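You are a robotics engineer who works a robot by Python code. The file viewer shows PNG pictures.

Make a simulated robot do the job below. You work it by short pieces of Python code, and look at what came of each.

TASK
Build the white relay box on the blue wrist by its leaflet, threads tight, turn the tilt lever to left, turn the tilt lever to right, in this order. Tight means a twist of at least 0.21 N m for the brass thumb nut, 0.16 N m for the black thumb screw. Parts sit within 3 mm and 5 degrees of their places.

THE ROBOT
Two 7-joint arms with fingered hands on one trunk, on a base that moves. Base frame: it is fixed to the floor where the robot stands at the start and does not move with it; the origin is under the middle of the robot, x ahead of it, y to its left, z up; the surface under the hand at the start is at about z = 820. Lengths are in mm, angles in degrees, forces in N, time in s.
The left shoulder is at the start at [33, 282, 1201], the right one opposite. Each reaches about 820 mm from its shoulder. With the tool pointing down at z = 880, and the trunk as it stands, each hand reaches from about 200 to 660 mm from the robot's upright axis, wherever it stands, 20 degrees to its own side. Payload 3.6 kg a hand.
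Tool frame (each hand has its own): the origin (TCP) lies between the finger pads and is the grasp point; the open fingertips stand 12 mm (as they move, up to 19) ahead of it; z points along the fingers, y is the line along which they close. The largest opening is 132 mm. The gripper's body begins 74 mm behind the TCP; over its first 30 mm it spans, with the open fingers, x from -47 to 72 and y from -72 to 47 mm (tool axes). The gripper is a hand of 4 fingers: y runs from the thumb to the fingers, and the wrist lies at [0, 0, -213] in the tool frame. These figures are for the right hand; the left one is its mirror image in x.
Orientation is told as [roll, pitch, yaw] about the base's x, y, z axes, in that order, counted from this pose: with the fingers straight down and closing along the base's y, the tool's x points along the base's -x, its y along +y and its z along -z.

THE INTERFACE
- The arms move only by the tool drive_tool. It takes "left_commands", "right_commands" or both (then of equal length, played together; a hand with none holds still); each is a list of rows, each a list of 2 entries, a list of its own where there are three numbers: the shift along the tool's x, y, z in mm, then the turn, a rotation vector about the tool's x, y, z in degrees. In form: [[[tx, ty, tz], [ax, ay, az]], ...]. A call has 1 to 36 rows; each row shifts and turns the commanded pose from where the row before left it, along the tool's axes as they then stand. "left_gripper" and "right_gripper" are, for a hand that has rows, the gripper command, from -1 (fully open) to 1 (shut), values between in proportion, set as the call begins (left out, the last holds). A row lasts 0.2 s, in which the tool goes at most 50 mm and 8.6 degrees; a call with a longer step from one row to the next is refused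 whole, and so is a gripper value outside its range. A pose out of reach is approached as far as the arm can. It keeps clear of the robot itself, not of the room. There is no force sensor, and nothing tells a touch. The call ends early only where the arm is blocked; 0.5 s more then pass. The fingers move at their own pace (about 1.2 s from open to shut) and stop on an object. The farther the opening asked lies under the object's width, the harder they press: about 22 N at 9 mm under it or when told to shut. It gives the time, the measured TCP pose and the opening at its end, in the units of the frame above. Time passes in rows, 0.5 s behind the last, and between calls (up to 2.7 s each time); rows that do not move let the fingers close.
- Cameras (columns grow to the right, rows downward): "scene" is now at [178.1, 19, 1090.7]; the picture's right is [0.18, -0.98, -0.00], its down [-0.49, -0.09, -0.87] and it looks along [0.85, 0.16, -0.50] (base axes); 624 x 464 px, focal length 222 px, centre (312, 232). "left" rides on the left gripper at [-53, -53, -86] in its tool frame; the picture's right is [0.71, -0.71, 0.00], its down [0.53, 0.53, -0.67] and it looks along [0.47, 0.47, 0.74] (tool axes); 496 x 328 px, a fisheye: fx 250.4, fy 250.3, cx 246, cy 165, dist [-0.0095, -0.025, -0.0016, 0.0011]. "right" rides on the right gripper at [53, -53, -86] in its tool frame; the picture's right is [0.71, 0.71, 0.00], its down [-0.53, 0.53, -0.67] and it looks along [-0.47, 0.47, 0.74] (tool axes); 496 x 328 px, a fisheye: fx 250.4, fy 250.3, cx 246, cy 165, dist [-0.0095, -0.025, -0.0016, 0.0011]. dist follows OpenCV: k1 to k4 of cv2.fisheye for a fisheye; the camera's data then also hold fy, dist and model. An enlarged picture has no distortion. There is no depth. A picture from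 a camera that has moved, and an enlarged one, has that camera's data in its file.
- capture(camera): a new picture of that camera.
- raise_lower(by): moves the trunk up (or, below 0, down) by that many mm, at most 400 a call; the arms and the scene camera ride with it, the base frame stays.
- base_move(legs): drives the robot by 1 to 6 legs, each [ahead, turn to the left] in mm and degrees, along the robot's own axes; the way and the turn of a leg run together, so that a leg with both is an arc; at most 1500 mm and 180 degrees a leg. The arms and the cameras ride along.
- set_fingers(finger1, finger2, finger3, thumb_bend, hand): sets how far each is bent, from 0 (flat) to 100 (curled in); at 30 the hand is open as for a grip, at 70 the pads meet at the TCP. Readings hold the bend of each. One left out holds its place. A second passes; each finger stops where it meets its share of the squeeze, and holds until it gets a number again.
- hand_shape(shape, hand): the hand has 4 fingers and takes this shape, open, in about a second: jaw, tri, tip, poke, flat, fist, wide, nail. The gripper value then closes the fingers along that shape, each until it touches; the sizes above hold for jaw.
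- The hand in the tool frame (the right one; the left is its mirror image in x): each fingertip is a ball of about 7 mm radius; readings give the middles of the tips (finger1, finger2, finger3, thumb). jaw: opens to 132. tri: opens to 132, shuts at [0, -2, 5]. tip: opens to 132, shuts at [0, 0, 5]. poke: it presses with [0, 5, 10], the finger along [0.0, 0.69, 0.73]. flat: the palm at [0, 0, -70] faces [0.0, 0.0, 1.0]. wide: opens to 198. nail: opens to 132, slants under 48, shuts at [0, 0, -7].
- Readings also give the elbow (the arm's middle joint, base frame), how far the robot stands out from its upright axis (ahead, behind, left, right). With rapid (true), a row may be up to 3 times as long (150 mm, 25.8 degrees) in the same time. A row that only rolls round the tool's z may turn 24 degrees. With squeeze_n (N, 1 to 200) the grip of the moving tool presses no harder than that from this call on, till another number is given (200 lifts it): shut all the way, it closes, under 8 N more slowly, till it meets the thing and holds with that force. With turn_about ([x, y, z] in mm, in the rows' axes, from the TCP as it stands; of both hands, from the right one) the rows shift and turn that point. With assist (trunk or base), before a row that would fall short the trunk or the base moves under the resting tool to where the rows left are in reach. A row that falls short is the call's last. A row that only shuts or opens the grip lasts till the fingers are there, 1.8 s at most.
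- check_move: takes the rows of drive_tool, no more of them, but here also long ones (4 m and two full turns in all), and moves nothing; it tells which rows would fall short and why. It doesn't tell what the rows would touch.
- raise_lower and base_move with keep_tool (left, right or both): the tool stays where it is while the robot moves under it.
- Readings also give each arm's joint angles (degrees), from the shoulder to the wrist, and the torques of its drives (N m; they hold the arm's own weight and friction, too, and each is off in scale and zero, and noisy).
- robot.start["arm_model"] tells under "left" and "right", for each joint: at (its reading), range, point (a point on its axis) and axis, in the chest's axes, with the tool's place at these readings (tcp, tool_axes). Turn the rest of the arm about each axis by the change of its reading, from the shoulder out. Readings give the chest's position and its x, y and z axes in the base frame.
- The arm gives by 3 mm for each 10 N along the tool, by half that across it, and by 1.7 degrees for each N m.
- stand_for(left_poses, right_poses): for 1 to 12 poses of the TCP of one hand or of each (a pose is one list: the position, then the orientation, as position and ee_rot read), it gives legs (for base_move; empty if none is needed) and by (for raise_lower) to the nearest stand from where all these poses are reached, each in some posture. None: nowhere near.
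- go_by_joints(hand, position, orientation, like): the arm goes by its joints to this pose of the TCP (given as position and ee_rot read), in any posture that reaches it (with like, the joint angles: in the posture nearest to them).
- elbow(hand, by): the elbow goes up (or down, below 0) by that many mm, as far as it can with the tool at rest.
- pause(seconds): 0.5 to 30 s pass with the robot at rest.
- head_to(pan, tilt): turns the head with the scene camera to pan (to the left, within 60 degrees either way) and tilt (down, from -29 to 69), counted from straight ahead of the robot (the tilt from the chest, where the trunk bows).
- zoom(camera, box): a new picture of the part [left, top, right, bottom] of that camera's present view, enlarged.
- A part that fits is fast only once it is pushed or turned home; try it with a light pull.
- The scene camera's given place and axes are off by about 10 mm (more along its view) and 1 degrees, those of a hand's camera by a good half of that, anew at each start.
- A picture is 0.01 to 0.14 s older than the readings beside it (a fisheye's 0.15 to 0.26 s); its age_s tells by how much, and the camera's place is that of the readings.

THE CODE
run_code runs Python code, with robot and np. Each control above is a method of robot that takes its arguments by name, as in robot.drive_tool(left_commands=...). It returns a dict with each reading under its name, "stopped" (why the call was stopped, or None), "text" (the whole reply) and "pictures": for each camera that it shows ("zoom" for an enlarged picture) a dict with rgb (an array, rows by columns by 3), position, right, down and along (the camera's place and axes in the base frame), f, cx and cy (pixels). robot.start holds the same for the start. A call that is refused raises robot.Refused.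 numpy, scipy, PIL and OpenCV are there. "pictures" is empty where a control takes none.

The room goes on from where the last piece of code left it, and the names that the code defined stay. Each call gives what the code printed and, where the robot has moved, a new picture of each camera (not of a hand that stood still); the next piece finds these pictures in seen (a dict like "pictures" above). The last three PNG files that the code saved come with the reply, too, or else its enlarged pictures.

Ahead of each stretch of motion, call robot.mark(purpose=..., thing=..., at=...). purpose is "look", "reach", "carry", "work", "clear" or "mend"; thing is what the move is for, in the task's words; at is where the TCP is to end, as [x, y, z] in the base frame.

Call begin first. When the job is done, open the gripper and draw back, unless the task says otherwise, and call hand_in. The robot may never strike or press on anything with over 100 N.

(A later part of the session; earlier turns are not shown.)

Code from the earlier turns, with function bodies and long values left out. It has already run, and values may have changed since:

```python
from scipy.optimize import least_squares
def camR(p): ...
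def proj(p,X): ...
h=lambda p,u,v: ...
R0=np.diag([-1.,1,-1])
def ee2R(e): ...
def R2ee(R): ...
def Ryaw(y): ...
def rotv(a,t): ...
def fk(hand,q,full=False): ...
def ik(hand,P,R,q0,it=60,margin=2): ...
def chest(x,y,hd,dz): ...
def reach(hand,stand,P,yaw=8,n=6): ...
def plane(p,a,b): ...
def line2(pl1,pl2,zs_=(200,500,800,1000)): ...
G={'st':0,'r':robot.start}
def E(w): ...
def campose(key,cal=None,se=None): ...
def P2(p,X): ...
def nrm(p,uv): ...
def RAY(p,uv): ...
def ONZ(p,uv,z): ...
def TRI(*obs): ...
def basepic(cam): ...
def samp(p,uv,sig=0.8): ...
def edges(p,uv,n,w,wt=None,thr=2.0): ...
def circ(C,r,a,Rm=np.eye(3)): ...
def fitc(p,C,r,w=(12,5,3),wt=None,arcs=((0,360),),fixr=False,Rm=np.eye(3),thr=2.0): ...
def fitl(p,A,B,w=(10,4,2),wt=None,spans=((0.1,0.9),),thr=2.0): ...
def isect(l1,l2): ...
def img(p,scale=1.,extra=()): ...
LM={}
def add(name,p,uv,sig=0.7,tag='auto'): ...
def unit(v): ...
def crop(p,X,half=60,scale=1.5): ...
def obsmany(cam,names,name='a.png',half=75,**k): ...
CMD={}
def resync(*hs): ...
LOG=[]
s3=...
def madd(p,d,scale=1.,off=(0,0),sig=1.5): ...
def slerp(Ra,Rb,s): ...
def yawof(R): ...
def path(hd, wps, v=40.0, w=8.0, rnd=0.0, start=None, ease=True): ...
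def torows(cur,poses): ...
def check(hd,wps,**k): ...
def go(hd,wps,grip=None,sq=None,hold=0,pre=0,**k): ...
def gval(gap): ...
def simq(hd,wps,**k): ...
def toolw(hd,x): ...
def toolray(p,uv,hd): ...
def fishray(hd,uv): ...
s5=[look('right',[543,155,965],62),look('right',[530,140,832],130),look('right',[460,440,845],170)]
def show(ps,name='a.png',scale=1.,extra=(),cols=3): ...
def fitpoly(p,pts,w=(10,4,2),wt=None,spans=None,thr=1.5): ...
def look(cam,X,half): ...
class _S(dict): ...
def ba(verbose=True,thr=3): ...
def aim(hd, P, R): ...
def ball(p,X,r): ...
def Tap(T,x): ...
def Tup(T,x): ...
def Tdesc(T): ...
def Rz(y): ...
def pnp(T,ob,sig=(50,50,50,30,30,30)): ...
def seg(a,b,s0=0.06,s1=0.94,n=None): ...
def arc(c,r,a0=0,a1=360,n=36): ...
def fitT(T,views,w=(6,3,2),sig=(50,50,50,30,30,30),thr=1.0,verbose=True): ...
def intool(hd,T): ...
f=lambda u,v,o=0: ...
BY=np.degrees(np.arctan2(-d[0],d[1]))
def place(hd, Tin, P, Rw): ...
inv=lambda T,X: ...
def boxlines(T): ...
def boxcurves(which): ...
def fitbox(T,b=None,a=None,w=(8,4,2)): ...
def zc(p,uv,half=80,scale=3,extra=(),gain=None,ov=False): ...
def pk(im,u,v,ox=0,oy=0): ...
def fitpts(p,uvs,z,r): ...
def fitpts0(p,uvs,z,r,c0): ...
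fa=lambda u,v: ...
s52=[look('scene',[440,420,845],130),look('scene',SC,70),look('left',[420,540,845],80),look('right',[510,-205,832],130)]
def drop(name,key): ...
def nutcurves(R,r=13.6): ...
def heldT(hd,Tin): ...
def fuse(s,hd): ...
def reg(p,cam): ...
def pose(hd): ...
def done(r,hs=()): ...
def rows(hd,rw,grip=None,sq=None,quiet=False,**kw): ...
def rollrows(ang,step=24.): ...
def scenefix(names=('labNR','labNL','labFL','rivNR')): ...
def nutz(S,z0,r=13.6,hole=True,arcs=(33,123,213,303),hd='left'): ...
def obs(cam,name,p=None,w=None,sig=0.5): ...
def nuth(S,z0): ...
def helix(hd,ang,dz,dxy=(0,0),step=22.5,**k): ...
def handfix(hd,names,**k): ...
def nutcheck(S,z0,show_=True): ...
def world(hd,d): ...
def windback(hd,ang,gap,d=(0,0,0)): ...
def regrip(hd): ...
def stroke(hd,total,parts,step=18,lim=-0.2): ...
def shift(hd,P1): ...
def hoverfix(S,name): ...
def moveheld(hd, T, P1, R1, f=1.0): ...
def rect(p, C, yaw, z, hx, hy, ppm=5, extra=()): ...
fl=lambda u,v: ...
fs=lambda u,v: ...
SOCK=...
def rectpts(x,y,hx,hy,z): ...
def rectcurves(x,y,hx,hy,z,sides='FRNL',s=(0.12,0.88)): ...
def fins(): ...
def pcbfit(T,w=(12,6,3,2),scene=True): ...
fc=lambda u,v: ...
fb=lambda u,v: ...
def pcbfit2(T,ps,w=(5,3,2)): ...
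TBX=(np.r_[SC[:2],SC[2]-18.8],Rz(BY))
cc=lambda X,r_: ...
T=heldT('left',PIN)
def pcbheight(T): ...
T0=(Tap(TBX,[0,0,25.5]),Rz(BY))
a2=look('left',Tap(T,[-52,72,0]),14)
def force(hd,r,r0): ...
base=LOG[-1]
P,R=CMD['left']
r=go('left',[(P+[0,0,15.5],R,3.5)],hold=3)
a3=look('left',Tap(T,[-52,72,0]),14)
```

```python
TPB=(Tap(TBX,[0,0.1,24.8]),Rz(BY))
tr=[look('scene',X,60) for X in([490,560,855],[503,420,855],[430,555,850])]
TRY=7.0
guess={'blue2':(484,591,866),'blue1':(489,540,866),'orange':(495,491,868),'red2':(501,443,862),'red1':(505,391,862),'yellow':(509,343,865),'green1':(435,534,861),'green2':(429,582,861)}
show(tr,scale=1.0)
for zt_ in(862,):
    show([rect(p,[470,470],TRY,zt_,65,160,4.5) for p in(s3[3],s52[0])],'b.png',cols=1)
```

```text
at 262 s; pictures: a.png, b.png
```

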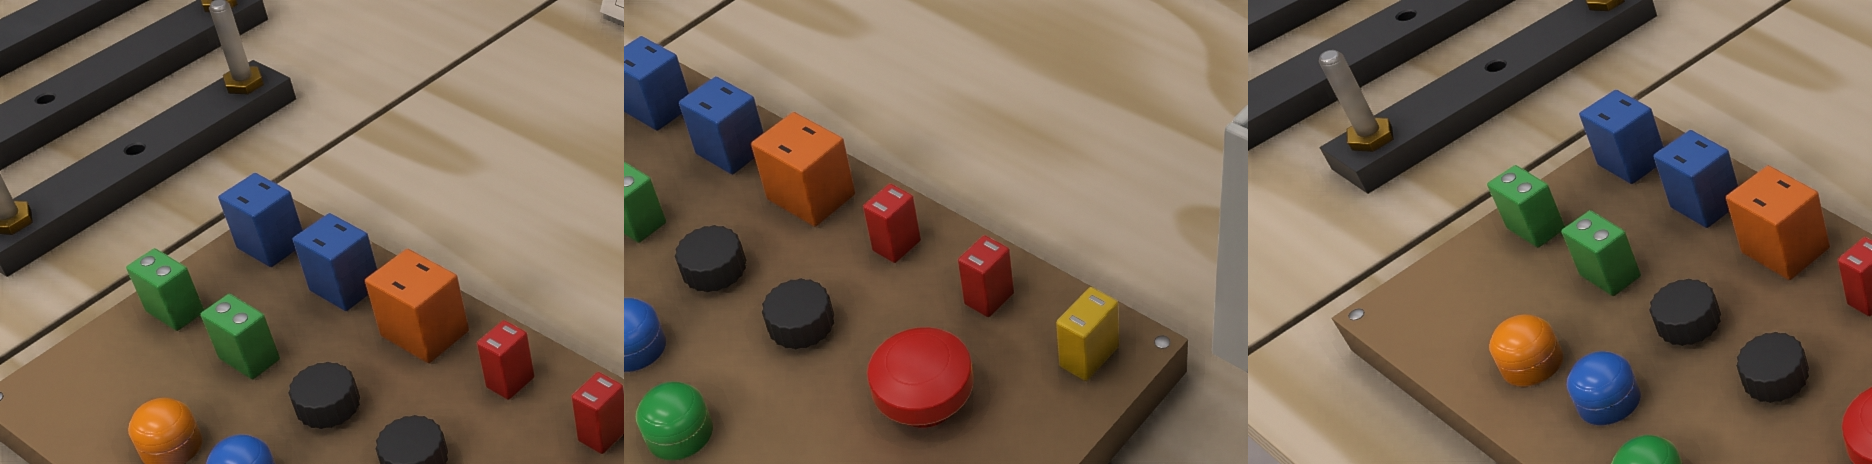

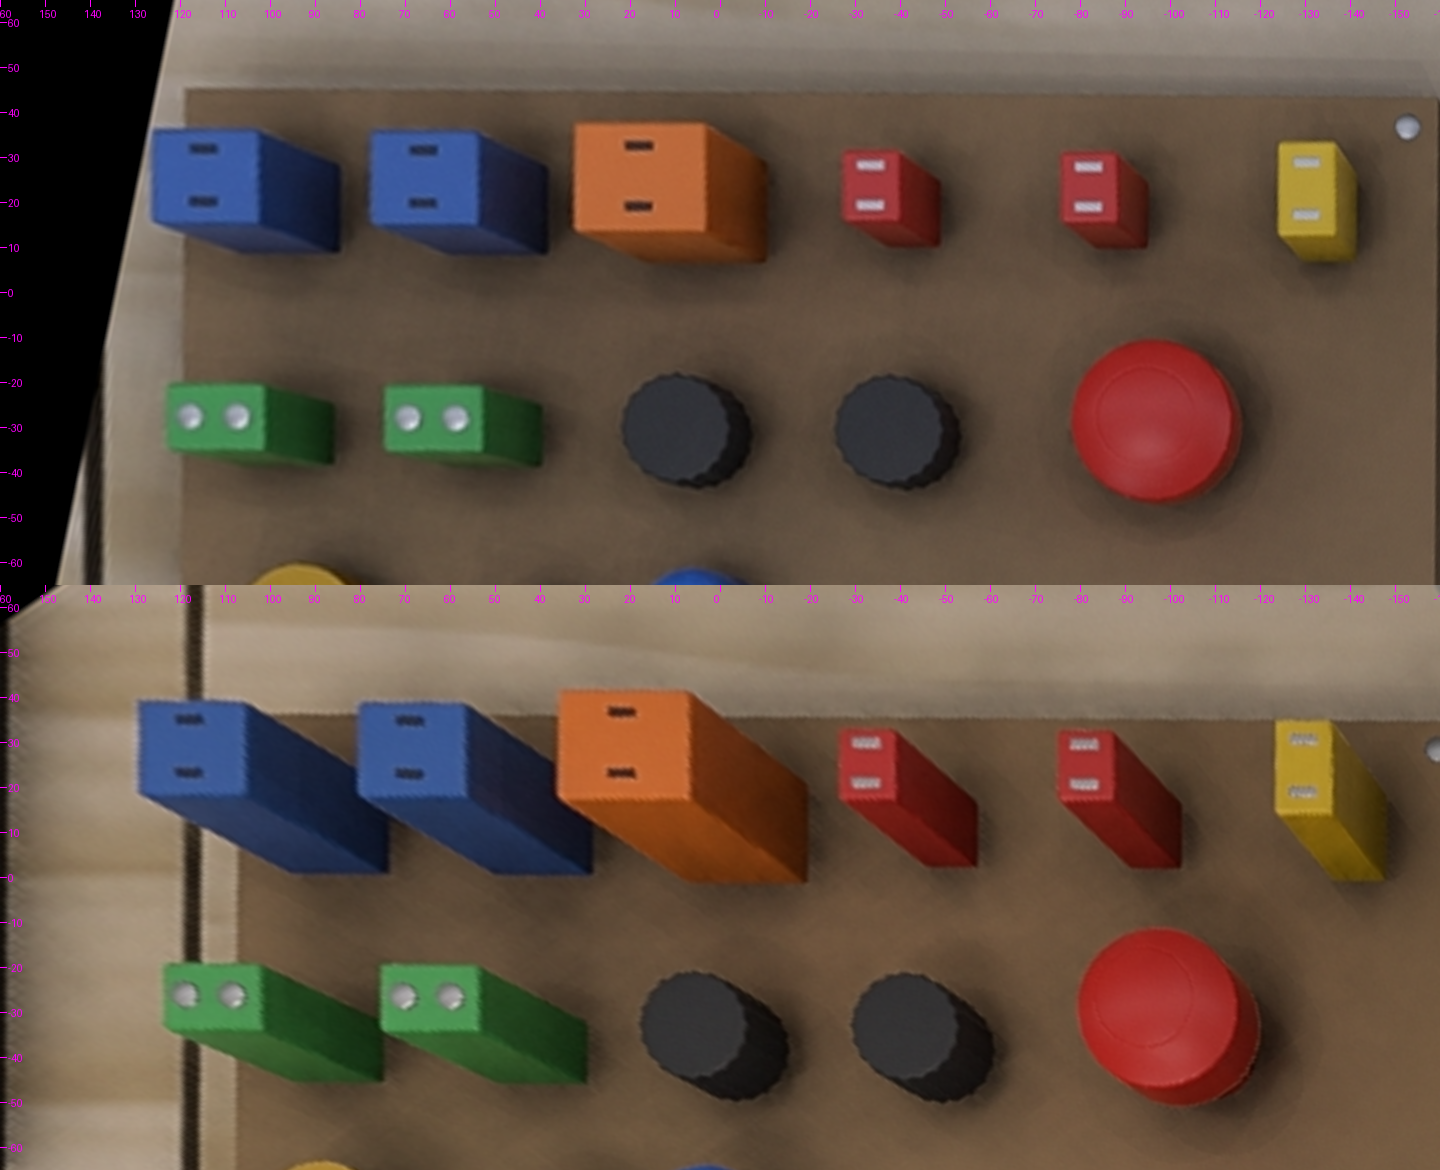

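```python
def cubedges(T,hx,hy,h,o,which='all'):
    # visible edges of a cuboid with origin at the middle of its top; o: camera place
    oc=inv(T,o);lo=np.array([-hx,-hy,-h]);hi=np.array([hx,hy,0.]);out=[]
    vis=lambda ax,s:(oc[ax]>hi[ax]) if s else (oc[ax]<lo[ax])
    for ax in range(3):
        b,c=[i for i in range(3) if i!=ax]
        for sb in(0,1):
            for sc in(0,1):
                n=int(vis(b,sb))+int(vis(c,sc))
                if n==0 or(n==2 and which=='sil'): continue
                A=np.zeros(3);A[b]=(hi if sb else lo)[b];A[c]=(hi if sc else lo)[c];B=A.copy();A[ax]=lo[ax];B[ax]=hi[ax]
                if n==2 and ax==2: continue
                out.append((A,B,n))
    return out
def fitcub(x0,ps,zb=None,w=(6,3,2),sig=(3,3,3,2,2,2),thr=1.0):
    x0=np.array(x0,float);x=x0.copy()
    def model(x,p,ref):
        T=(x[:3],Rz(x[3]));h=x[2]-zb;o=campose(p['key'])[1]
        es=cubedges((ref[:3],Rz(ref[3])),ref[4],ref[5],ref[2]-zb,o);k=np.array([x[4]/ref[4],x[5]/ref[5],h/(ref[2]-zb)])
        X=np.vstack([seg(A*k,B*k,0.15,0.85,10)[0] for A,B,n in es]);t=np.vstack([seg(A,B,n=10)[1] for A,B,n in es]);return Tap(T,X),t@T[1].T
    for ww in w:
        ref=x.copy();data=[]
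        for p in ps:
            X,t=model(x,p,ref);uv=P2(p,X);d=P2(p,X+.1*t)-uv;n=np.stack([d[:,1],-d[:,0]],1);n/=np.linalg.norm(n,axis=1)[:,None];e,ok=edges(p,uv,n,ww,None,thr);data.append((p,e,n,ok))
        def f(y):
            r=np.concatenate([((P2(p,model(y,p,ref)[0])-e)*n).sum(1)[ok] for p,e,n,ok in data]);c=max(0.6,ww/6)
            return np.r_[np.sign(r)*c*np.sqrt(np.log1p((r/c)**2))/2,(y-x0)/np.array(sig)]
        s=least_squares(f,x);x=s.x
    return x,float(np.mean(np.abs(s.fun[:-6])<0.35))
def cublines(T,hx,hy,h,p): return [Tap(T,[A,B]) for A,B,n in cubedges(T,hx,hy,h,campose(p['key'])[1])]
TT=(np.array([470,470,0.]),Rz(7.0));ZT=LM['trayscr'][2]-0.3;print(ZT)
init={'blue2':(24.6,109.8,869,10.3,12),'blue1':(24.4,61.6,869,10.3,12),'orange':(24,13.3,871,11.8,14.5),'red2':(23.5,-35,865,7.6,6.3),'red1':(23.2,-83.2,865,7.6,6.3),'yellow':(22.6,-131.4,865.5,10.3,6.3),'green2':(-27.6,110,865,7.4,11),'green1':(-27.8,62,865,7.4,11)}
PART={};ims=[]
for n,(x,y,z,hx,hy) in init.items():
    X=Tap(TT,[x,y,z]);ps=[look('scene',X-[0,0,12],25),s3[3],s5[2]]
    if n.startswith(('blue','green')): ps.append(s52[2])
    f,q=fitcub(np.r_[X,6.8,hx,hy],ps,zb=ZT,w=(5,3,2));PART[n]=f;print(n,f,'h',round(f[2]-ZT,1),round(q,2))
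    ims.append(zc(ps[0],P2(ps[0],X-[0,0,12]),70,1.6,extra=cublines((f[:3],Rz(f[3])),f[4],f[5],f[2]-ZT,ps[0])))
show(ims,cols=8)
```

```text
839.906396025637
blue2 [480.51 581.38 869.07   6.21  10.2   11.68] h 29.2 0.89
blue1 [486.01 533.8  869.05   6.35  10.21  11.66] h 29.1 0.85
orange [491.47 485.87 871.16   6.57  11.66  14.22] h 31.3 0.9
red2 [496.85 437.83 865.63   6.91   7.6    6.01] h 25.7 0.89
red1 [502.37 390.04 865.72   6.76   7.61   5.99] h 25.8 0.89
yellow [507.66 342.12 866.16   6.72  10.14   6.03] h 26.3 0.88
green2 [428.44 574.63 866.07   6.85   7.22  10.12] h 26.2 0.87
green1 [433.93 526.77 866.2    6.88   7.12  10.3 ] h 26.3 0.86
at 262 s; pictures: a.png
```

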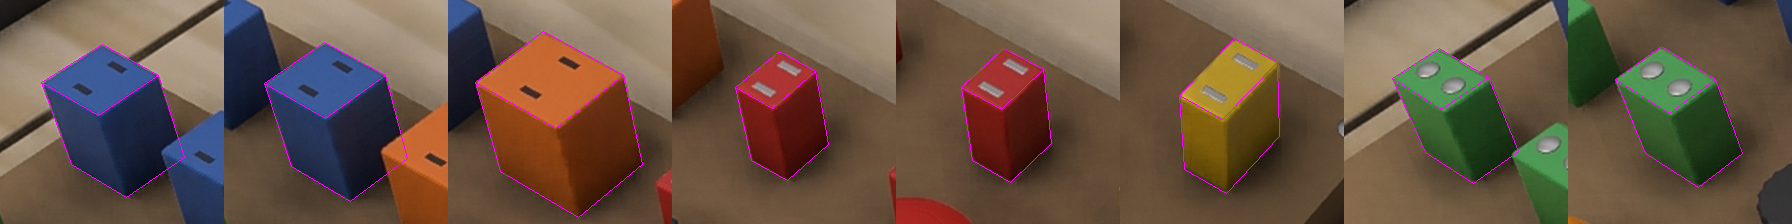

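```python
FR=np.array([10,17,29,41,73.]);FD=np.array([[23,28,38,44,66],[-11,-12.5,-13,-18,-17.]]);FK=np.array([[38,42,48,51,58],[-35,-37,-37.5,-42,-42.]])
def fingersegs(hd):
    out=[]
    for t in G['r'][hd+'_fingertips']:
        t=np.array(t,float);r=np.hypot(t[0],t[1]);u=np.array([t[0],t[1],0])/r
        pts=[t+1.0*u,u*np.interp(r,FR,FD[0])+[0,0,np.interp(r,FR,FD[1])],u*np.interp(r,FR,FK[0])+[0,0,np.interp(r,FR,FK[1])],u*35+[0,0,-78]]
        pts=toolw(hd,pts);out+=[(pts[i],pts[i+1],rr) for i,rr in zip(range(3),(9.8,11,11))]
    P=toolw(hd,[[0,0,-105],[0,0,-230],[0,0,-86]]);out+=[(P[0],P[1],48)]
    return out
def visible(p,X,segs):
    o=campose(p['key'])[1];ok=np.ones(len(X),bool);D=X-o;L=np.linalg.norm(D,axis=1);D=D/L[:,None]
    for A,B,rr in segs:
        for s in np.linspace(0,1,8):
            C=A+s*(B-A);t=np.clip(D@(C-o),0,L);ok&=np.linalg.norm(o+D*t[:,None]-C,axis=1)>rr
    return ok
def masked(p,T,curves,segs,extra=None):
    out=[]
    for c in curves:
        W=Tap(T,c[0]);ok=visible(p,W,segs)
        if extra is not None: ok&=extra(p,W)
        uv=P2(p,W);H,Wd=p['rgb'].shape[:2];ok&=(uv[:,0]>4)&(uv[:,1]>4)&(uv[:,0]<Wd-4)&(uv[:,1]<H-4)
        idx=np.flatnonzero(ok)
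        for g in np.split(idx,np.flatnonzero(np.diff(idx)>1)+1):
            if len(g)>=2: out.append((c[0][g],c[1][g])+tuple(c[2:]))
    return out
def overwall(p,W):
    o=inv(TBX,campose(p['key'])[1]);x=inv(TBX,W);s=(73.5-o[2])/(x[:,2]-o[2]);c=o+(x-o)*s[:,None]
    inside=(np.abs(x[:,0])<66)&(np.abs(x[:,1])<101)&(x[:,2]<73.5)
    return ~inside|((np.abs(c[:,0])<65)&(np.abs(c[:,1])<100)&~((np.abs(c[:,0])<9)&(np.abs(c[:,1])>85)))
DIM={'blue':(10.2,11.67,29.1),'orange':(11.66,14.22,31.3),'red':(7.6,6.0,25.8),'yellow':(10.14,6.03,26.2),'green':(7.17,10.2,26.2)}
kind=lambda n:n.rstrip('12LR')
def partcurves(n,T,p):
    hx,hy,hh=DIM[kind(n)];return [seg(A,B,0.06,0.94,16) for A,B,k in cubedges(T,hx,hy,hh,campose(p['key'])[1])]
def partfit(n,T,hd='left',cams=('left','scene'),w=(12,6,3,2),sig=(3,3,3,3,3,3),verbose=True):
    hh=DIM[kind(n)][2];segs=fingersegs(hd);ps=[look(c,Tap(T,[0,0,-hh/2-2]),27) for c in cams]
    for ww in (w[:2],w[2:]):
        T=fitT(T,[(p,masked(p,T,partcurves(n,T,p),segs,overwall)) for p in ps],w=ww,sig=sig,thr=0.6,verbose=False)
    if verbose: print(n,'pose',Tdesc(T),'in tool',Tdesc((intool(hd,T)[0],intool(hd,T)[1]@R0)))
    return T,ps
def lean(yaw,a): return Rz(yaw)@E([0,a,0])@R0
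DEV={'tray':np.array([-0.5,-2.0,3.3]),'box':np.array([1.2,-1.8,3.2])}
robot.mark(purpose='clear',thing='green circuit board',at=[542,145,1085])
r=done(robot.set_fingers(finger1=65,finger3=65,finger2=46,thumb_bend=66,hand='left'),['left']);print(r['left_fingertips'])
P,R=CMD['left']
r=go('left',[(P+[0,0,30],R,10)])
n='orange';X=PART[n][:3];Rp=lean(6.6-0.5,-5)
robot.mark(purpose='reach',thing='orange relay',at=list(X))
wps=[(P+[0,8,85],slerp(R,Rp,0.3),25),([505,390,1075],Rp),(X+[-4,0,60]-DEV['tray'],Rp),(X+[0,0,-1]-DEV['tray'],Rp,12)]
r=go('left',wps,rnd=0.9,hold=3,grip=gval(39));print(r['left_fingertips'])
T,ps=partfit(n,(X,Rz(6.6)),sig=(2,2,2,.1,.1,.5));show(ps)
```

```text
st 133 t 262.9 left [ 541.6  137.8 1013. ] [12.8 -1.4  7.3] gap 5.6 | dev [ 0.5 -2.6  2.9] [ 0.1 -0.1  0.4] q7 2.9 tq [11.34, 4.69, 3.63, -0.62, -0.16, 0.15, 0.1]
[[-15.8, 0.0, 4.2], [-0.1, 51.7, 7.9], [15.6, 0.0, 4.7], [0.2, -14.0, 5.8]]
st 134 t 264.2 left [ 541.7  137.3 1041.5] [12.8 -1.4  7.3] gap 5.6 | dev [ 0.6 -3.1  1.4] [ 0.1 -0.   0.4] q7 2.9 tq [11.82, 6.0, 3.94, -0.55, -0.13, 0.25, 0.18]
st 135 t 268.9 left [490.4 485.3 870.4] [ 0.1 -4.8  6.6] gap 36.8 | dev [-1.5 -2.6  3.6] [0.1 0.2 0.5] q7 -24.5 tq [7.6, 8.27, 1.93, -0.73, -0.16, 0.27, 0.1]
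[[-25.8, 0.2, 4.7], [0.2, 25.9, 6.1], [25.9, 0.3, 4.9], [0.6, -26.2, 5.8]]
orange pose [490.8  484.58 872.33  -0.03  -0.09   6.66] in tool [-0.42 -0.73 -1.87  0.15  4.74 -0.08]
at 269 s; pictures: scene, left, a.png
```

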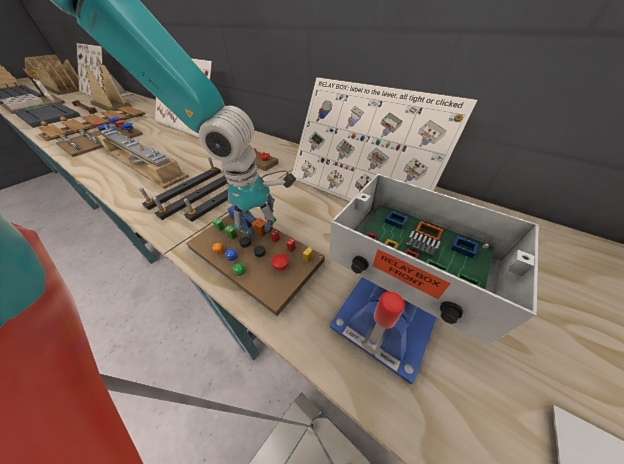

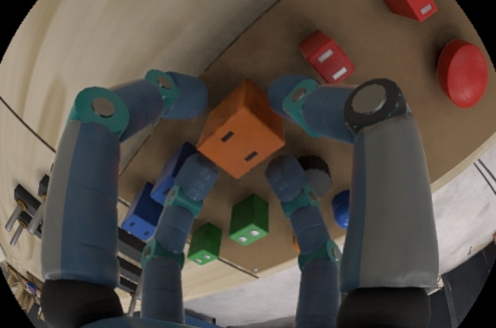

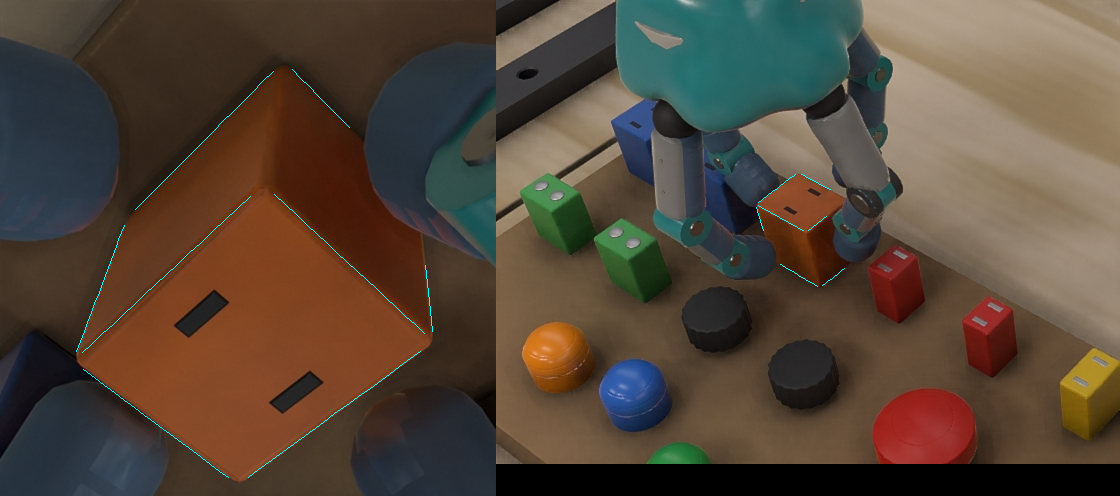

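```python
r=go('left',[],grip=1,hold=1)
print(r['left_fingertips'],r['left_bend'])
robot.mark(purpose='carry',thing='orange relay',at=[573,157,1034])
P,R=CMD['left']
r=go('left',[(P+[0,0,16],R)],v=8,hold=2)
print(r['left_fingertips'],r['left_bend'])
T,ps=partfit(n,(T[0]+[0,0,16],T[1]))
Tin=intool('left',T)
show(ps,'a.png',1.0)
```

```text
st 136 t 270.0 left [490.7 486.8 870.2] [ 0.1 -4.9  6.6] gap 24.5 | dev [-1.3 -1.1  3.3] [0.1 0.1 0.5] q7 -24.7 tq [8.41, 8.48, 2.55, 0.04, -0.24, -0.13, 0.11]
[[-16.6, 0.2, 5.9], [0.3, 19.7, 5.0], [17.0, 0.4, 6.1], [0.0, -20.6, 5.1]] [63.0, 63.0, 64.0, 61.0]
st 137 t 271.2 left [490.5 484.7 885.2] [ 0.1 -4.8  6.7] gap 23.7 | dev [-1.4 -3.2  2.3] [0.1 0.2 0.6] q7 -24.7 tq [8.93, 7.36, 2.8, 0.17, -0.15, -0.13, 0.11]
[[-16.5, 0.1, 5.0], [-0.6, 16.9, 5.2], [15.9, 0.3, 5.4], [-0.2, -19.3, 4.7]] [65.0, 64.0, 65.0, 62.0]
orange pose [490.67 484.04 888.18  -1.13  -1.78   6.78] in tool [-0.32 -0.67 -2.97  1.19  3.05 -0.13]
at 271 s; pictures: scene, left, a.png
```

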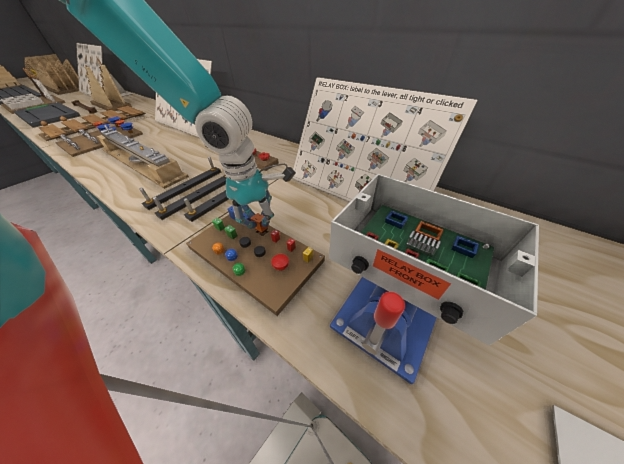

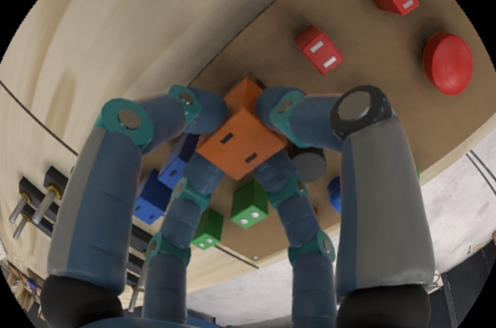

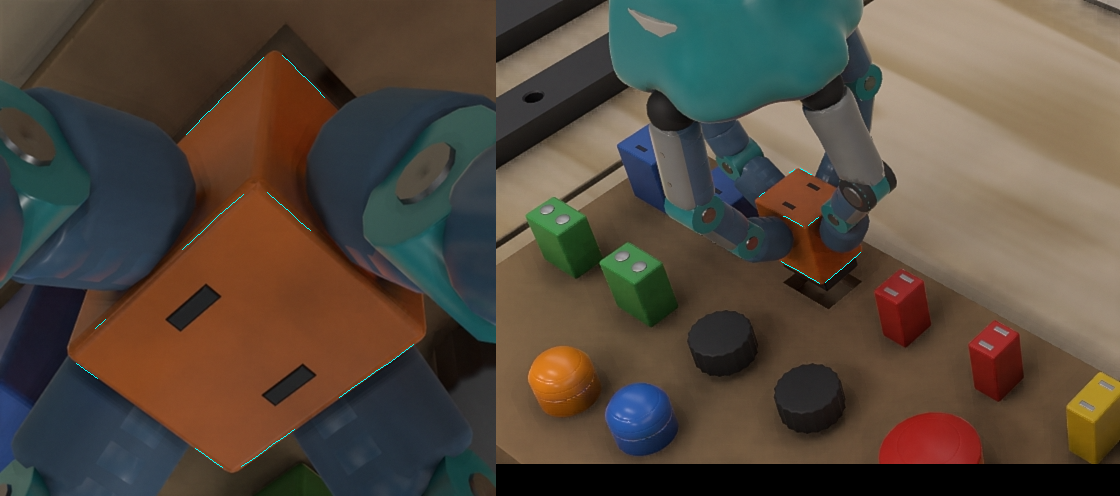

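```python
def seat(sk,n): x,y=SOCK[sk][:2];return Tap(TPB,[x,y,10+DIM[kind(n)][2]])
def hoverpose(sk,n,Tin,dz):
    P,R=place('left',Tin,seat(sk,n)+[0,0,dz],BY);return P-DEV['box'],Rz(-0.5)@R
sk='orange'
Ph,Rh=hoverpose(sk,n,Tin,17);print(Ph,R2ee(Rh),seat(sk,n))
P,R=CMD['left']
wps=[(P+[2,-4,45],R),([530,335,1092],Rh),([Ph[0],Ph[1]+8,1092],Rh),(Ph,Rh,20)]
check('left',wps,rnd=1.2)
r=go('left',wps,rnd=1.2,hold=3)
T,ps=partfit(n,heldT('left',Tin))
print('err',T[0]-seat(sk,n))
x,y,hx,hy=SOCK[sk]
ex=[Tap(TPB,rectpts(x,y,hx,hy,10))]
ps2=[look(c,Tap(TPB,[x,y,16]),32) for c in('left','scene')]
show(ps+ps2,'a.png',1.0,extra=ex,cols=2)
```

```text
[ 571.89  159.95 1043.8 ] [ 1.2  -3.05  6.09] [ 573.33  157.44 1032.97]
15 rows: every row is in reach
left fingertips at the last pose, as now bent (base frame): [[588.0, 160.0, 1043.0], [570.0, 175.0, 1042.0], [556.0, 157.0, 1041.0], [575.0, 139.0, 1041.0]]
st 138 t 274.9 left [ 571.9  158.  1047.3] [ 1.2 -3.   6.5] gap 23.6 | dev [ 0.  -2.   3.5] [-0.  -0.   0.4] q7 -2.5 tq [12.09, 5.96, 4.09, -0.41, -0.2, -0.07, 0.12]
orange pose [ 572.62  157.19 1050.67   -0.06    0.07    6.61] in tool [-0.78 -0.79 -3.33  1.25  3.12 -0.02]
err [-0.72 -0.26 17.7 ]
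at 275 s; pictures: scene, left, a.png
```

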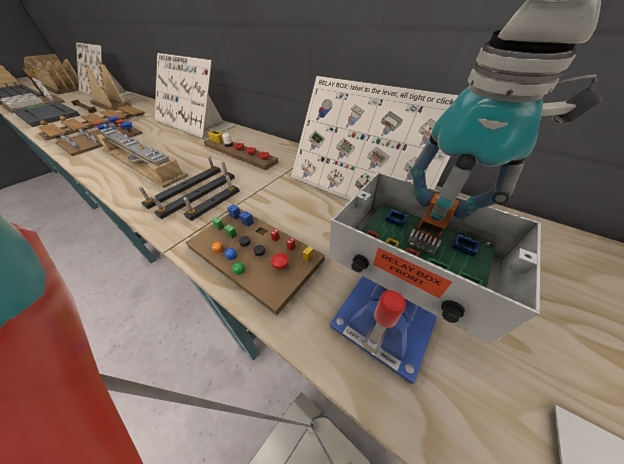

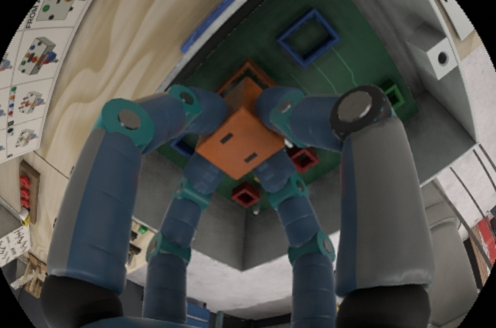

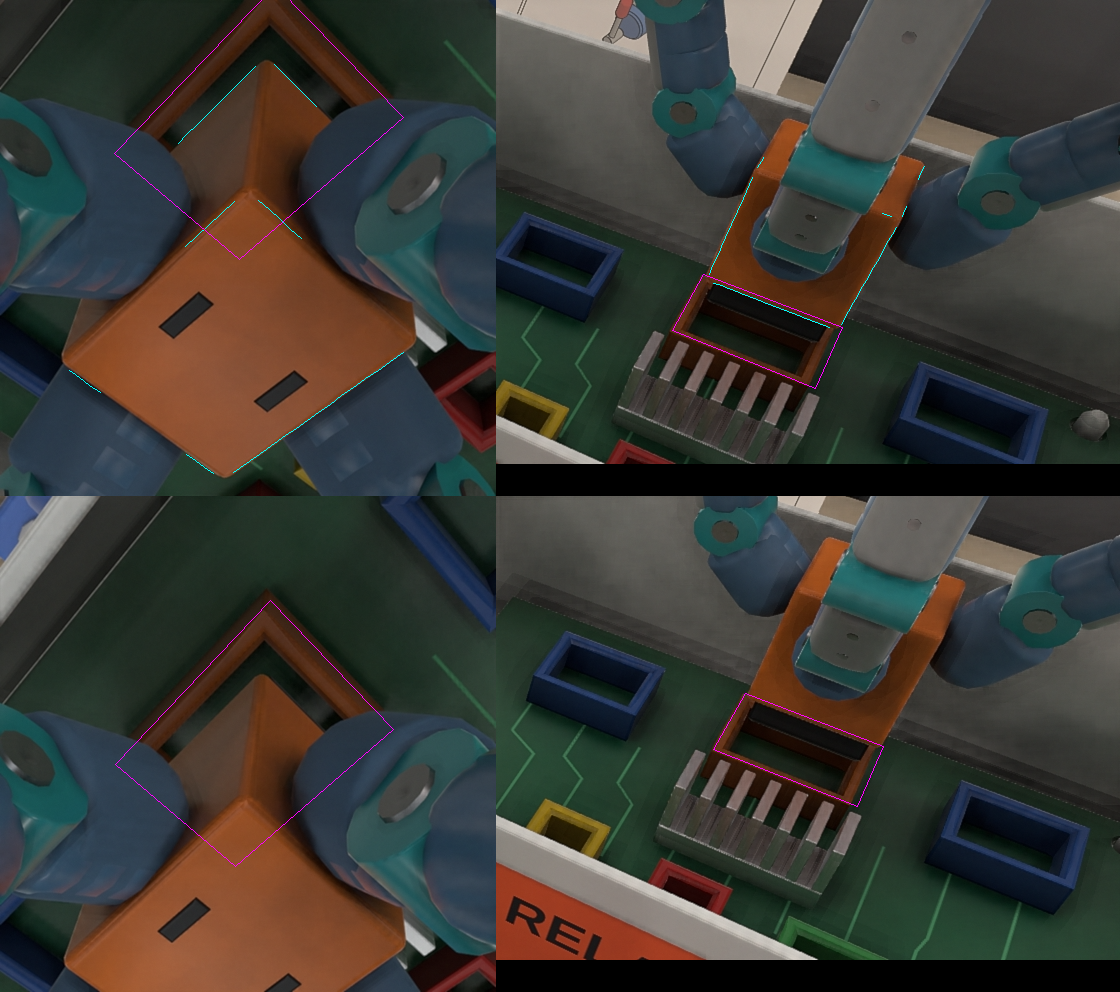

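```python
def behindcub(p,W,T,hx,hy,h,m=0.7):
    o=inv(T,campose(p['key'])[1]);x=inv(T,W);lo=np.array([-hx-m,-hy-m,-h-m]);hi=np.array([hx+m,hy+m,m]);d=x-o
    with np.errstate(divide='ignore',invalid='ignore'):
        a=(lo-o)/d;b=(hi-o)/d
    t0=np.minimum(a,b).max(1);t1=np.maximum(a,b).min(1);return (t0<t1)&(t0<0.995)&(t1>0)
PLACED={}
def sockfit(sk,n,T,cams=('left','scene'),R=55):
    segs=fingersegs('left');x0,y0=SOCK[sk][:2];hx,hy,hh=DIM[kind(n)];views=[]
    blocks=[(T,hx,hy,hh),(T,hx-1.5,hy-1.5,hh+8),((Tap(TPB,[-1.9,0,19.8]),TPB[1]),7,18,19.8)]+[((seat(k,m),TPB[1]),)+DIM[kind(m)] for k,m in PLACED.items()]
    def ex(p,W):
        ok=overwall(p,W)
        for b in blocks: ok&=~behindcub(p,W,*b)
        return ok
    T0=(Tap(TPB,[x0,y0,10]),TPB[1])
    for c in cams:
        for k,(x,y,a,b) in SOCK.items():
            if k in PLACED or np.hypot(x-x0,y-y0)>R: continue
            try: p=look(c,Tap(TPB,[x,y,10]),24)
            except ValueError: continue
            oc=inv(TPB,campose(p['key'])[1]);cv=rectcurves(x-x0,y-y0,a,b,0,s=(0.08,0.92))
            m=masked(p,T0,cv,segs,ex)
            if m: views.append((p,m))
    Ts=fitT(T0,views,w=(10,5,2),sig=(2,2,0.5,0.05,0.05,0.1),thr=0.5,verbose=False)
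    print('socket shift',np.round(Ts[0]-T0[0],2),'part-socket',np.round(Tap(T,[0,0,-hh-5])-Ts[0],2))
    return Ts,[v[0] for v in views]
Ts,pv=sockfit(sk,n,T)
show(pv,'a.png',1.0,cols=3)
for c in('left','scene'): sockfit(sk,n,T,cams=(c,))
```

```text
socket shift [-0.22  0.45 -0.02] part-socket [-0.54 -0.75 12.71]
socket shift [0.07 0.37 0.51] part-socket [-0.83 -0.67 12.18]
socket shift [-0.85  0.49  0.43] part-socket [ 0.09 -0.79 12.27]
at 275 s; pictures: a.png
```

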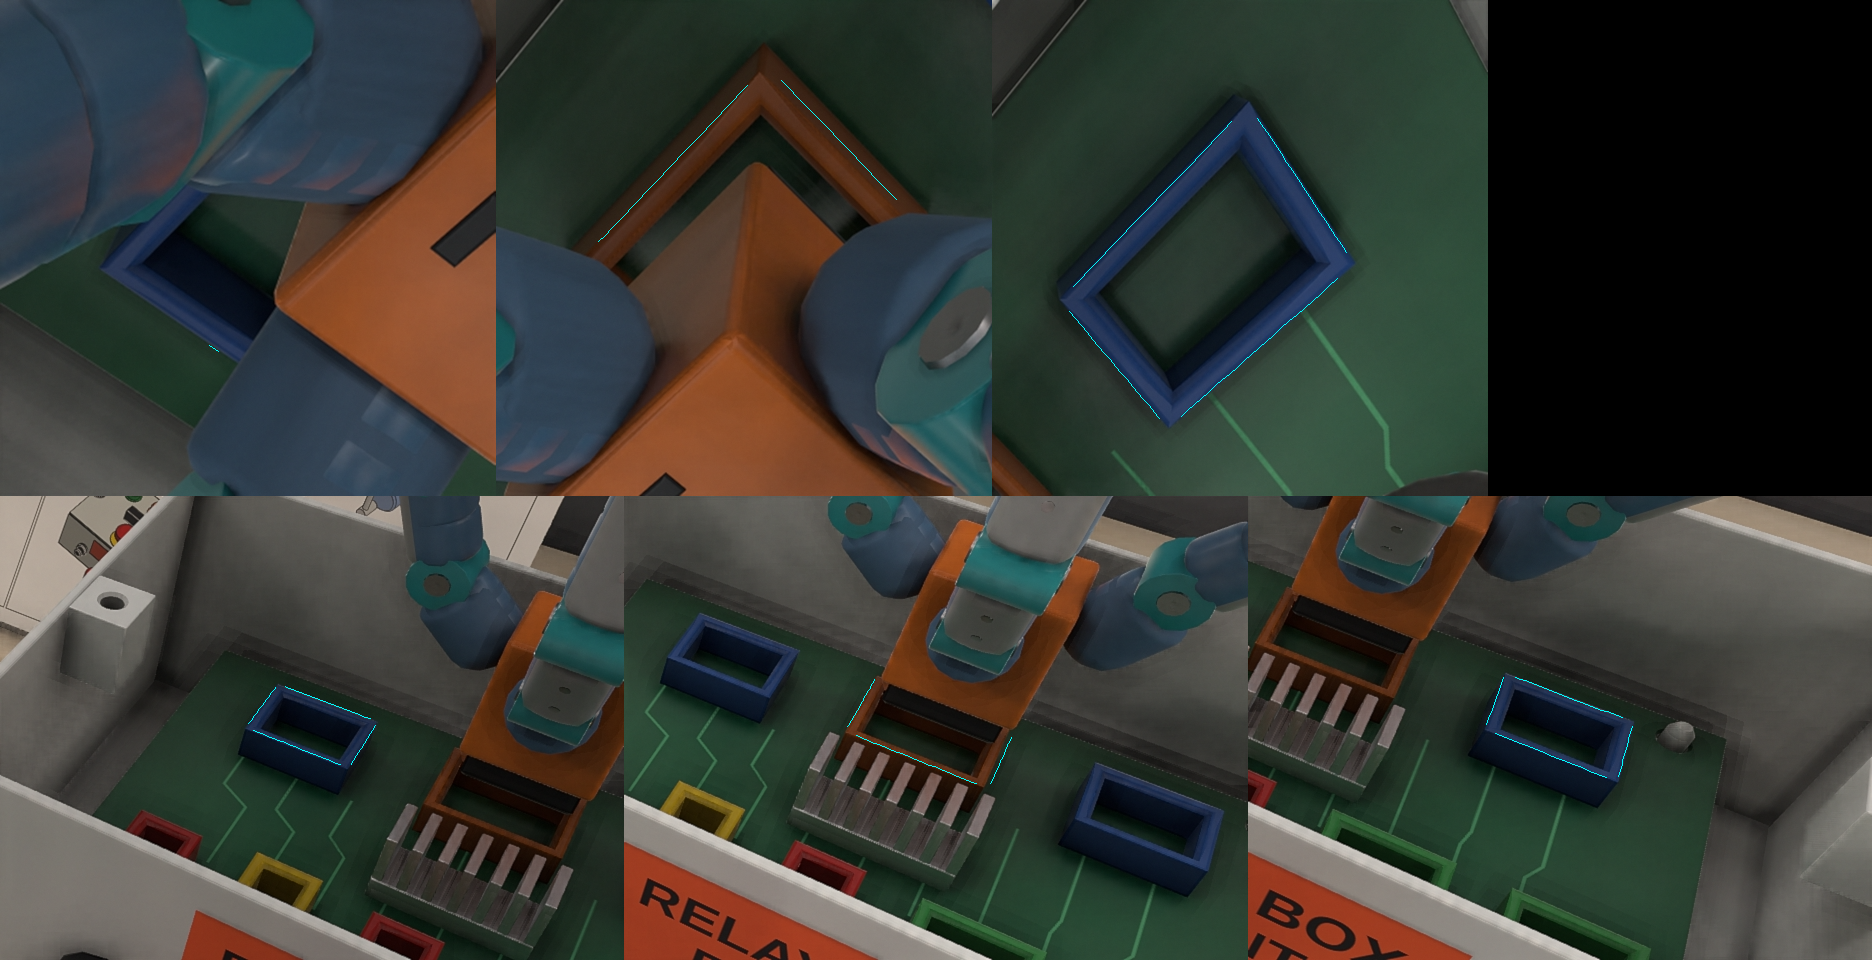

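```python
r0=G['r'];Tin=intool('left',T)
P,R=CMD['left'];P1=P+[0.6,0.75,0]
r=go('left',[(P1+[0,0,-6],R,6),(P1+[0,0,-19.5],R,4)],hold=3)
print('F',force('left',r,r0),r['left_fingertips'])
T,ps=partfit(n,heldT('left',Tin))
print('err',T[0]-seat(sk,n))
show(ps,'a.png',1.2,cols=2)
```

```text
st 139 t 276.8 left [ 572.7  159.  1029.1] [ 1.3 -3.   6.4] gap 23.1 | dev [ 0.3 -1.7  4.8] [0.1 0.  0.3] q7 -2.8 tq [10.2, 4.92, 3.17, -1.06, -0.44, -0.59, 0.13]
F [ 2.2 -2.1 -6.8] [[-12.7, 0.0, 3.9], [0.4, 15.5, 3.5], [14.1, -0.8, 4.0], [0.0, -16.0, 3.0]]
orange pose [ 572.68  158.48 1033.52   -0.79   -1.66    6.15] in tool [-0.11 -0.41 -4.43  2.15  1.36  0.27]
err [-0.65  1.03  0.55]
at 277 s; pictures: scene, left, a.png
```

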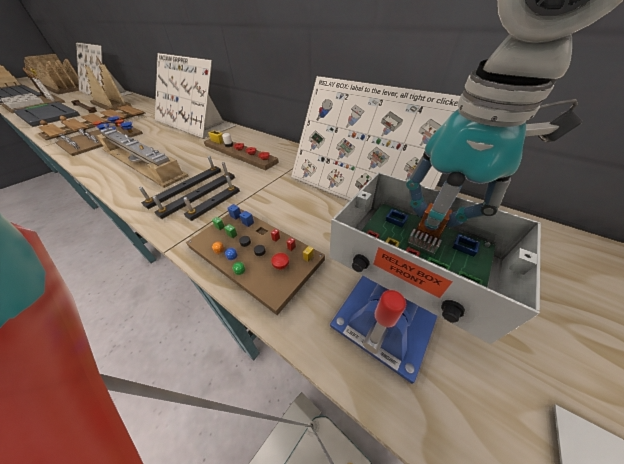

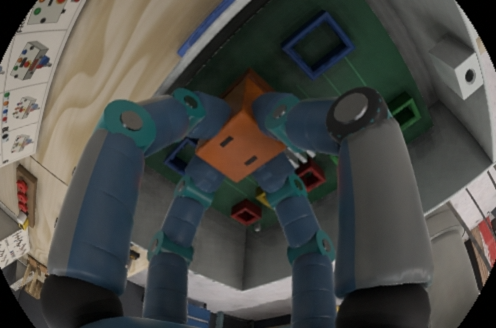

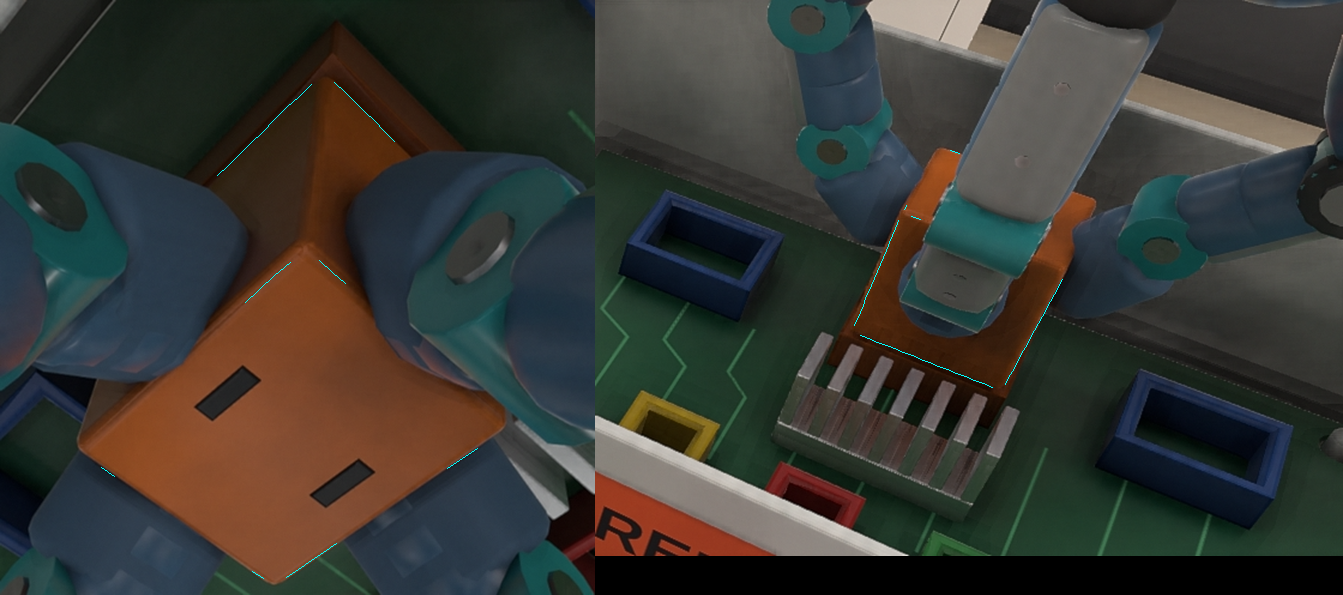

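```python
robot.mark(purpose='work',thing='orange relay',at=[573,158,1028])
P,R=CMD['left'];Pc=P.copy()
r=go('left',[(P+[0,0,-7],R,3)],hold=2)
print('F',force('left',r,r0),r['left_fingertips'])
T,ps=partfit(n,T)
print('err',T[0]-seat(sk,n))
show(ps,'a.png',1.2,cols=2)
```

```text
st 140 t 278.3 left [ 572.2  157.6 1026.4] [ 1.1 -3.3  6.5] gap 24.6 | dev [-0.3 -3.1  9.1] [-0.  -0.3  0.4] q7 -2.4 tq [8.0, 3.84, 1.56, -1.46, -0.56, -0.57, 0.09]
F [  3.   -2.2 -13.4] [[-12.7, 0.0, 3.9], [0.4, 15.5, 3.5], [13.7, 0.4, 1.9], [-0.9, -15.4, 3.2]]
orange pose [ 571.13  157.96 1031.57    0.04   -3.42    6.52] in tool [ 0.68  0.55 -5.19  1.1  -0.09 -0.02]
err [-2.2   0.52 -1.4 ]
at 278 s; pictures: scene, a.png
```

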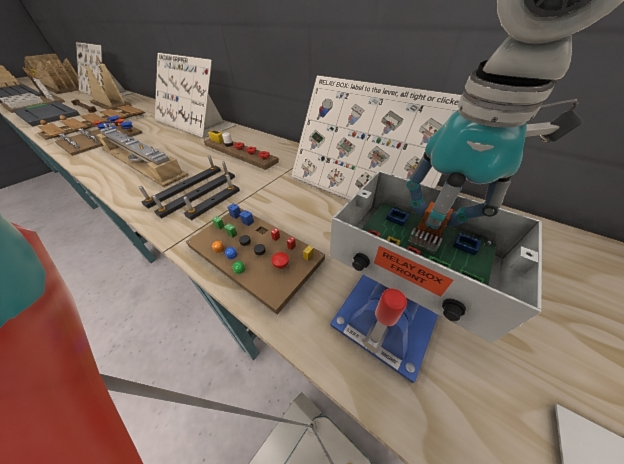

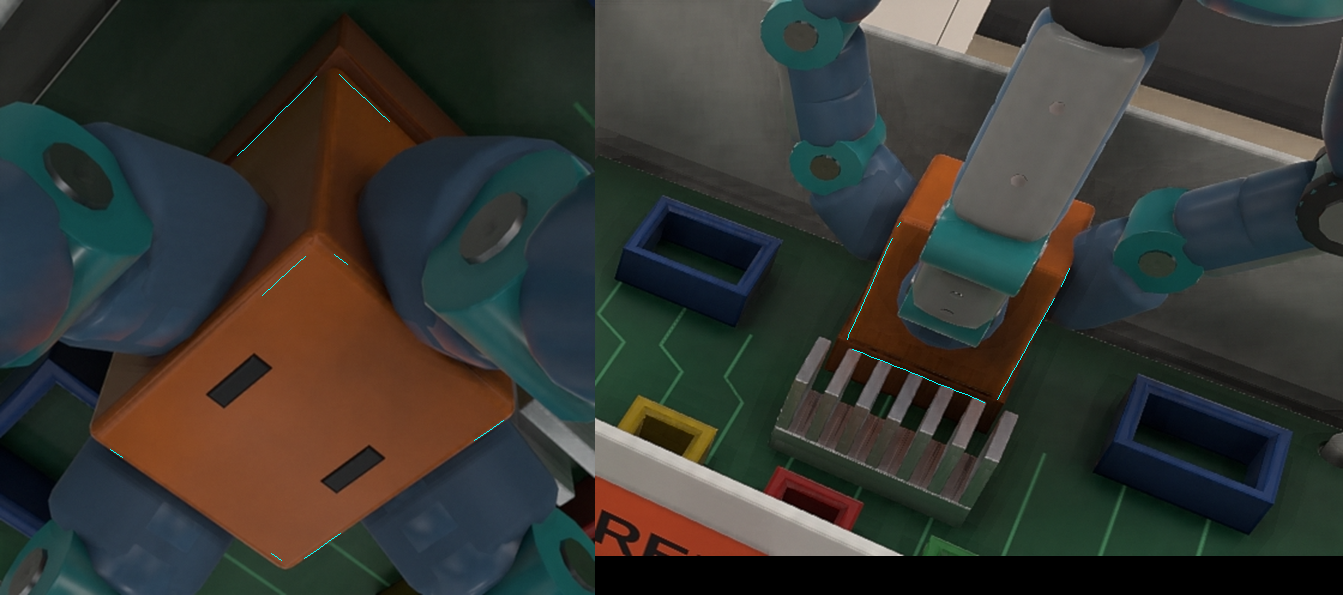

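```python
for l in LOG[-3:]: print(l['chest position'],l['robot x, y, heading'],l['left_position'],l['left_ee_rot'],l['left_bend'])
Ts,pv=sockfit(sk,n,T)
for c in('left','scene'): sockfit(sk,n,T,cams=(c,))
ps=[look('left',Tap(TPB,[43,-15,10]),12),look('scene',Tap(TPB,[19,-1,10]),12)]
show(ps,'a.png',1.5,cols=2,extra=[Tap(TPB,rectpts(*SOCK[sk],10))])
```

```text
[154.2, 62.1, 1356.4] [151.2, 59.6, 3.3] [571.4, 158.9, 1047.7] [1.1, -3.0, 6.5] [65.0, 64.0, 65.0, 62.0]
[153.8, 62.0, 1356.4] [151.2, 59.6, 3.3] [573.1, 159.0, 1029.1] [1.4, -3.0, 6.4] [67.0, 66.0, 67.0, 63.0]
[151.6, 61.0, 1354.5] [151.2, 59.6, 3.3] [572.2, 158.4, 1027.1] [1.1, -3.4, 6.5] [67.0, 66.0, 68.0, 62.0]
socket shift [-0.3   0.51  0.2 ] part-socket [ 0.25  0.28 -6.53]
socket shift [-0.2  -0.52  0.06] part-socket [ 0.15  1.3  -6.4 ]
socket shift [-0.65  0.42  0.38] part-socket [ 0.6   0.37 -6.71]
at 278 s; pictures: a.png
```

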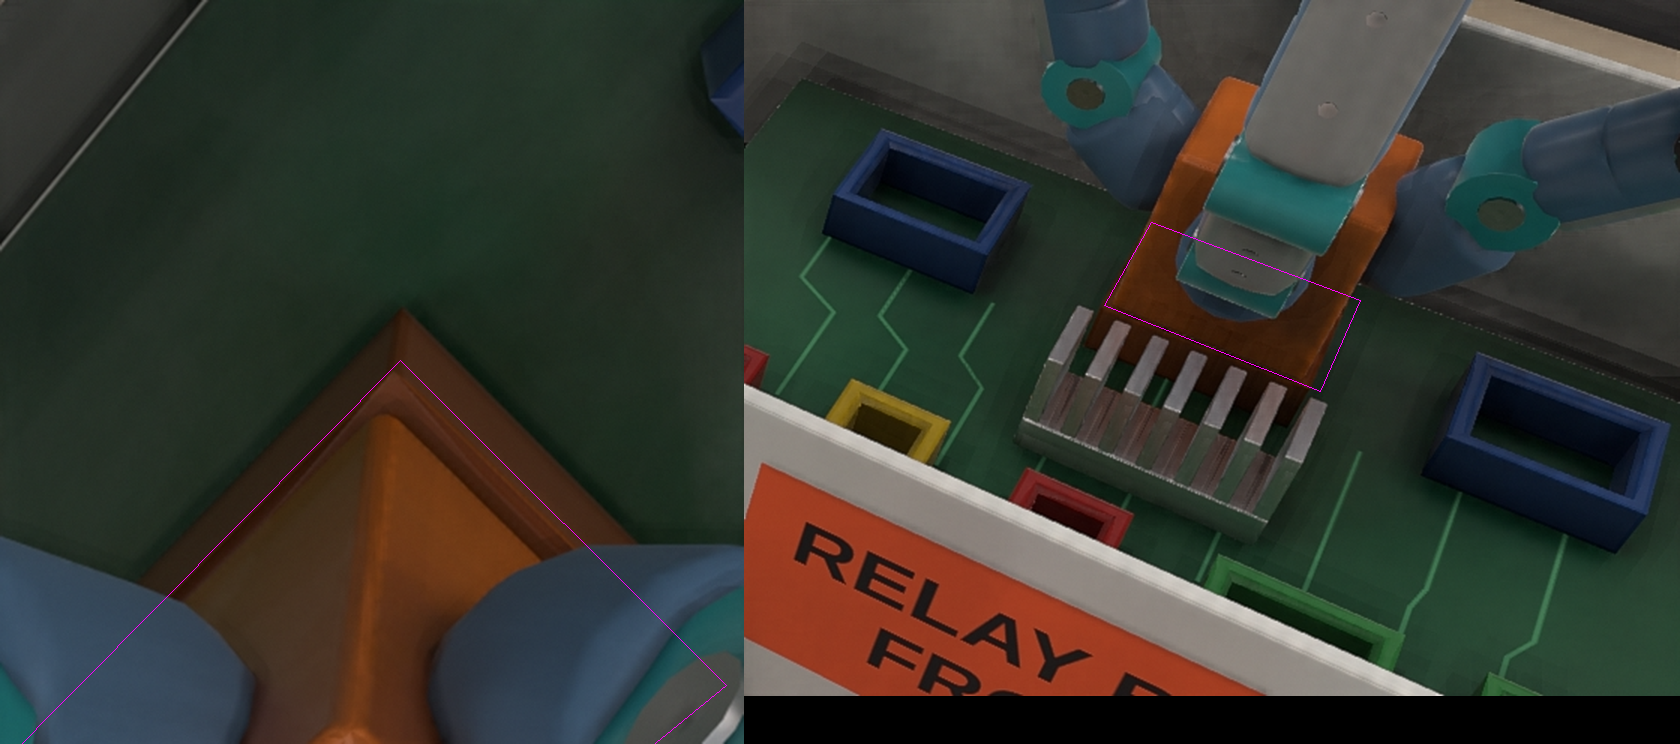

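```python
P,R=CMD['left']
r=go('left',[(P+[0.8,0,-3],R,3)],hold=0)
print('F',force('left',r,r0))
r=go('left',[(Pc+[0.3,0,5.0],R,5)],hold=3)
print('F',force('left',r,r0),r['left_fingertips'])
T,ps=partfit(n,(seat(sk,n),Rz(BY)))
print('err',T[0]-seat(sk,n))
show(ps,'a.png',1.2,cols=2)
```

```text
st 141 t 279.0 left [ 571.6  157.7 1025.9] [ 1.  -3.4  6.5] gap 25.0 | dev [-1.7 -3.  11.6] [-0.2 -0.4  0.4] q7 -2.4 tq [5.71, 2.74, 0.25, -2.16, -0.74, -0.98, 0.04]
F [  5.   -3.9 -21.1]
st 142 t 280.7 left [ 571.9  158.  1028.8] [ 1.3 -2.9  6.5] gap 23.8 | dev [-0.9 -2.7 -0.5] [0.  0.1 0.5] q7 -2.4 tq [14.8, 7.02, 5.74, -0.77, -0.37, -0.15, 0.08]
F [ 0.8 -0.1  6.2] [[-12.7, 0.0, 3.9], [-0.4, 14.4, 4.5], [12.0, -0.1, 2.8], [0.5, -15.2, 3.4]]
orange pose [ 571.63  158.39 1031.45   -1.36   -1.78    6.63] in tool [ 0.06  0.52 -2.6   2.61  1.16 -0.06]
err [-1.71  0.95 -1.52]
at 281 s; pictures: scene, a.png
```

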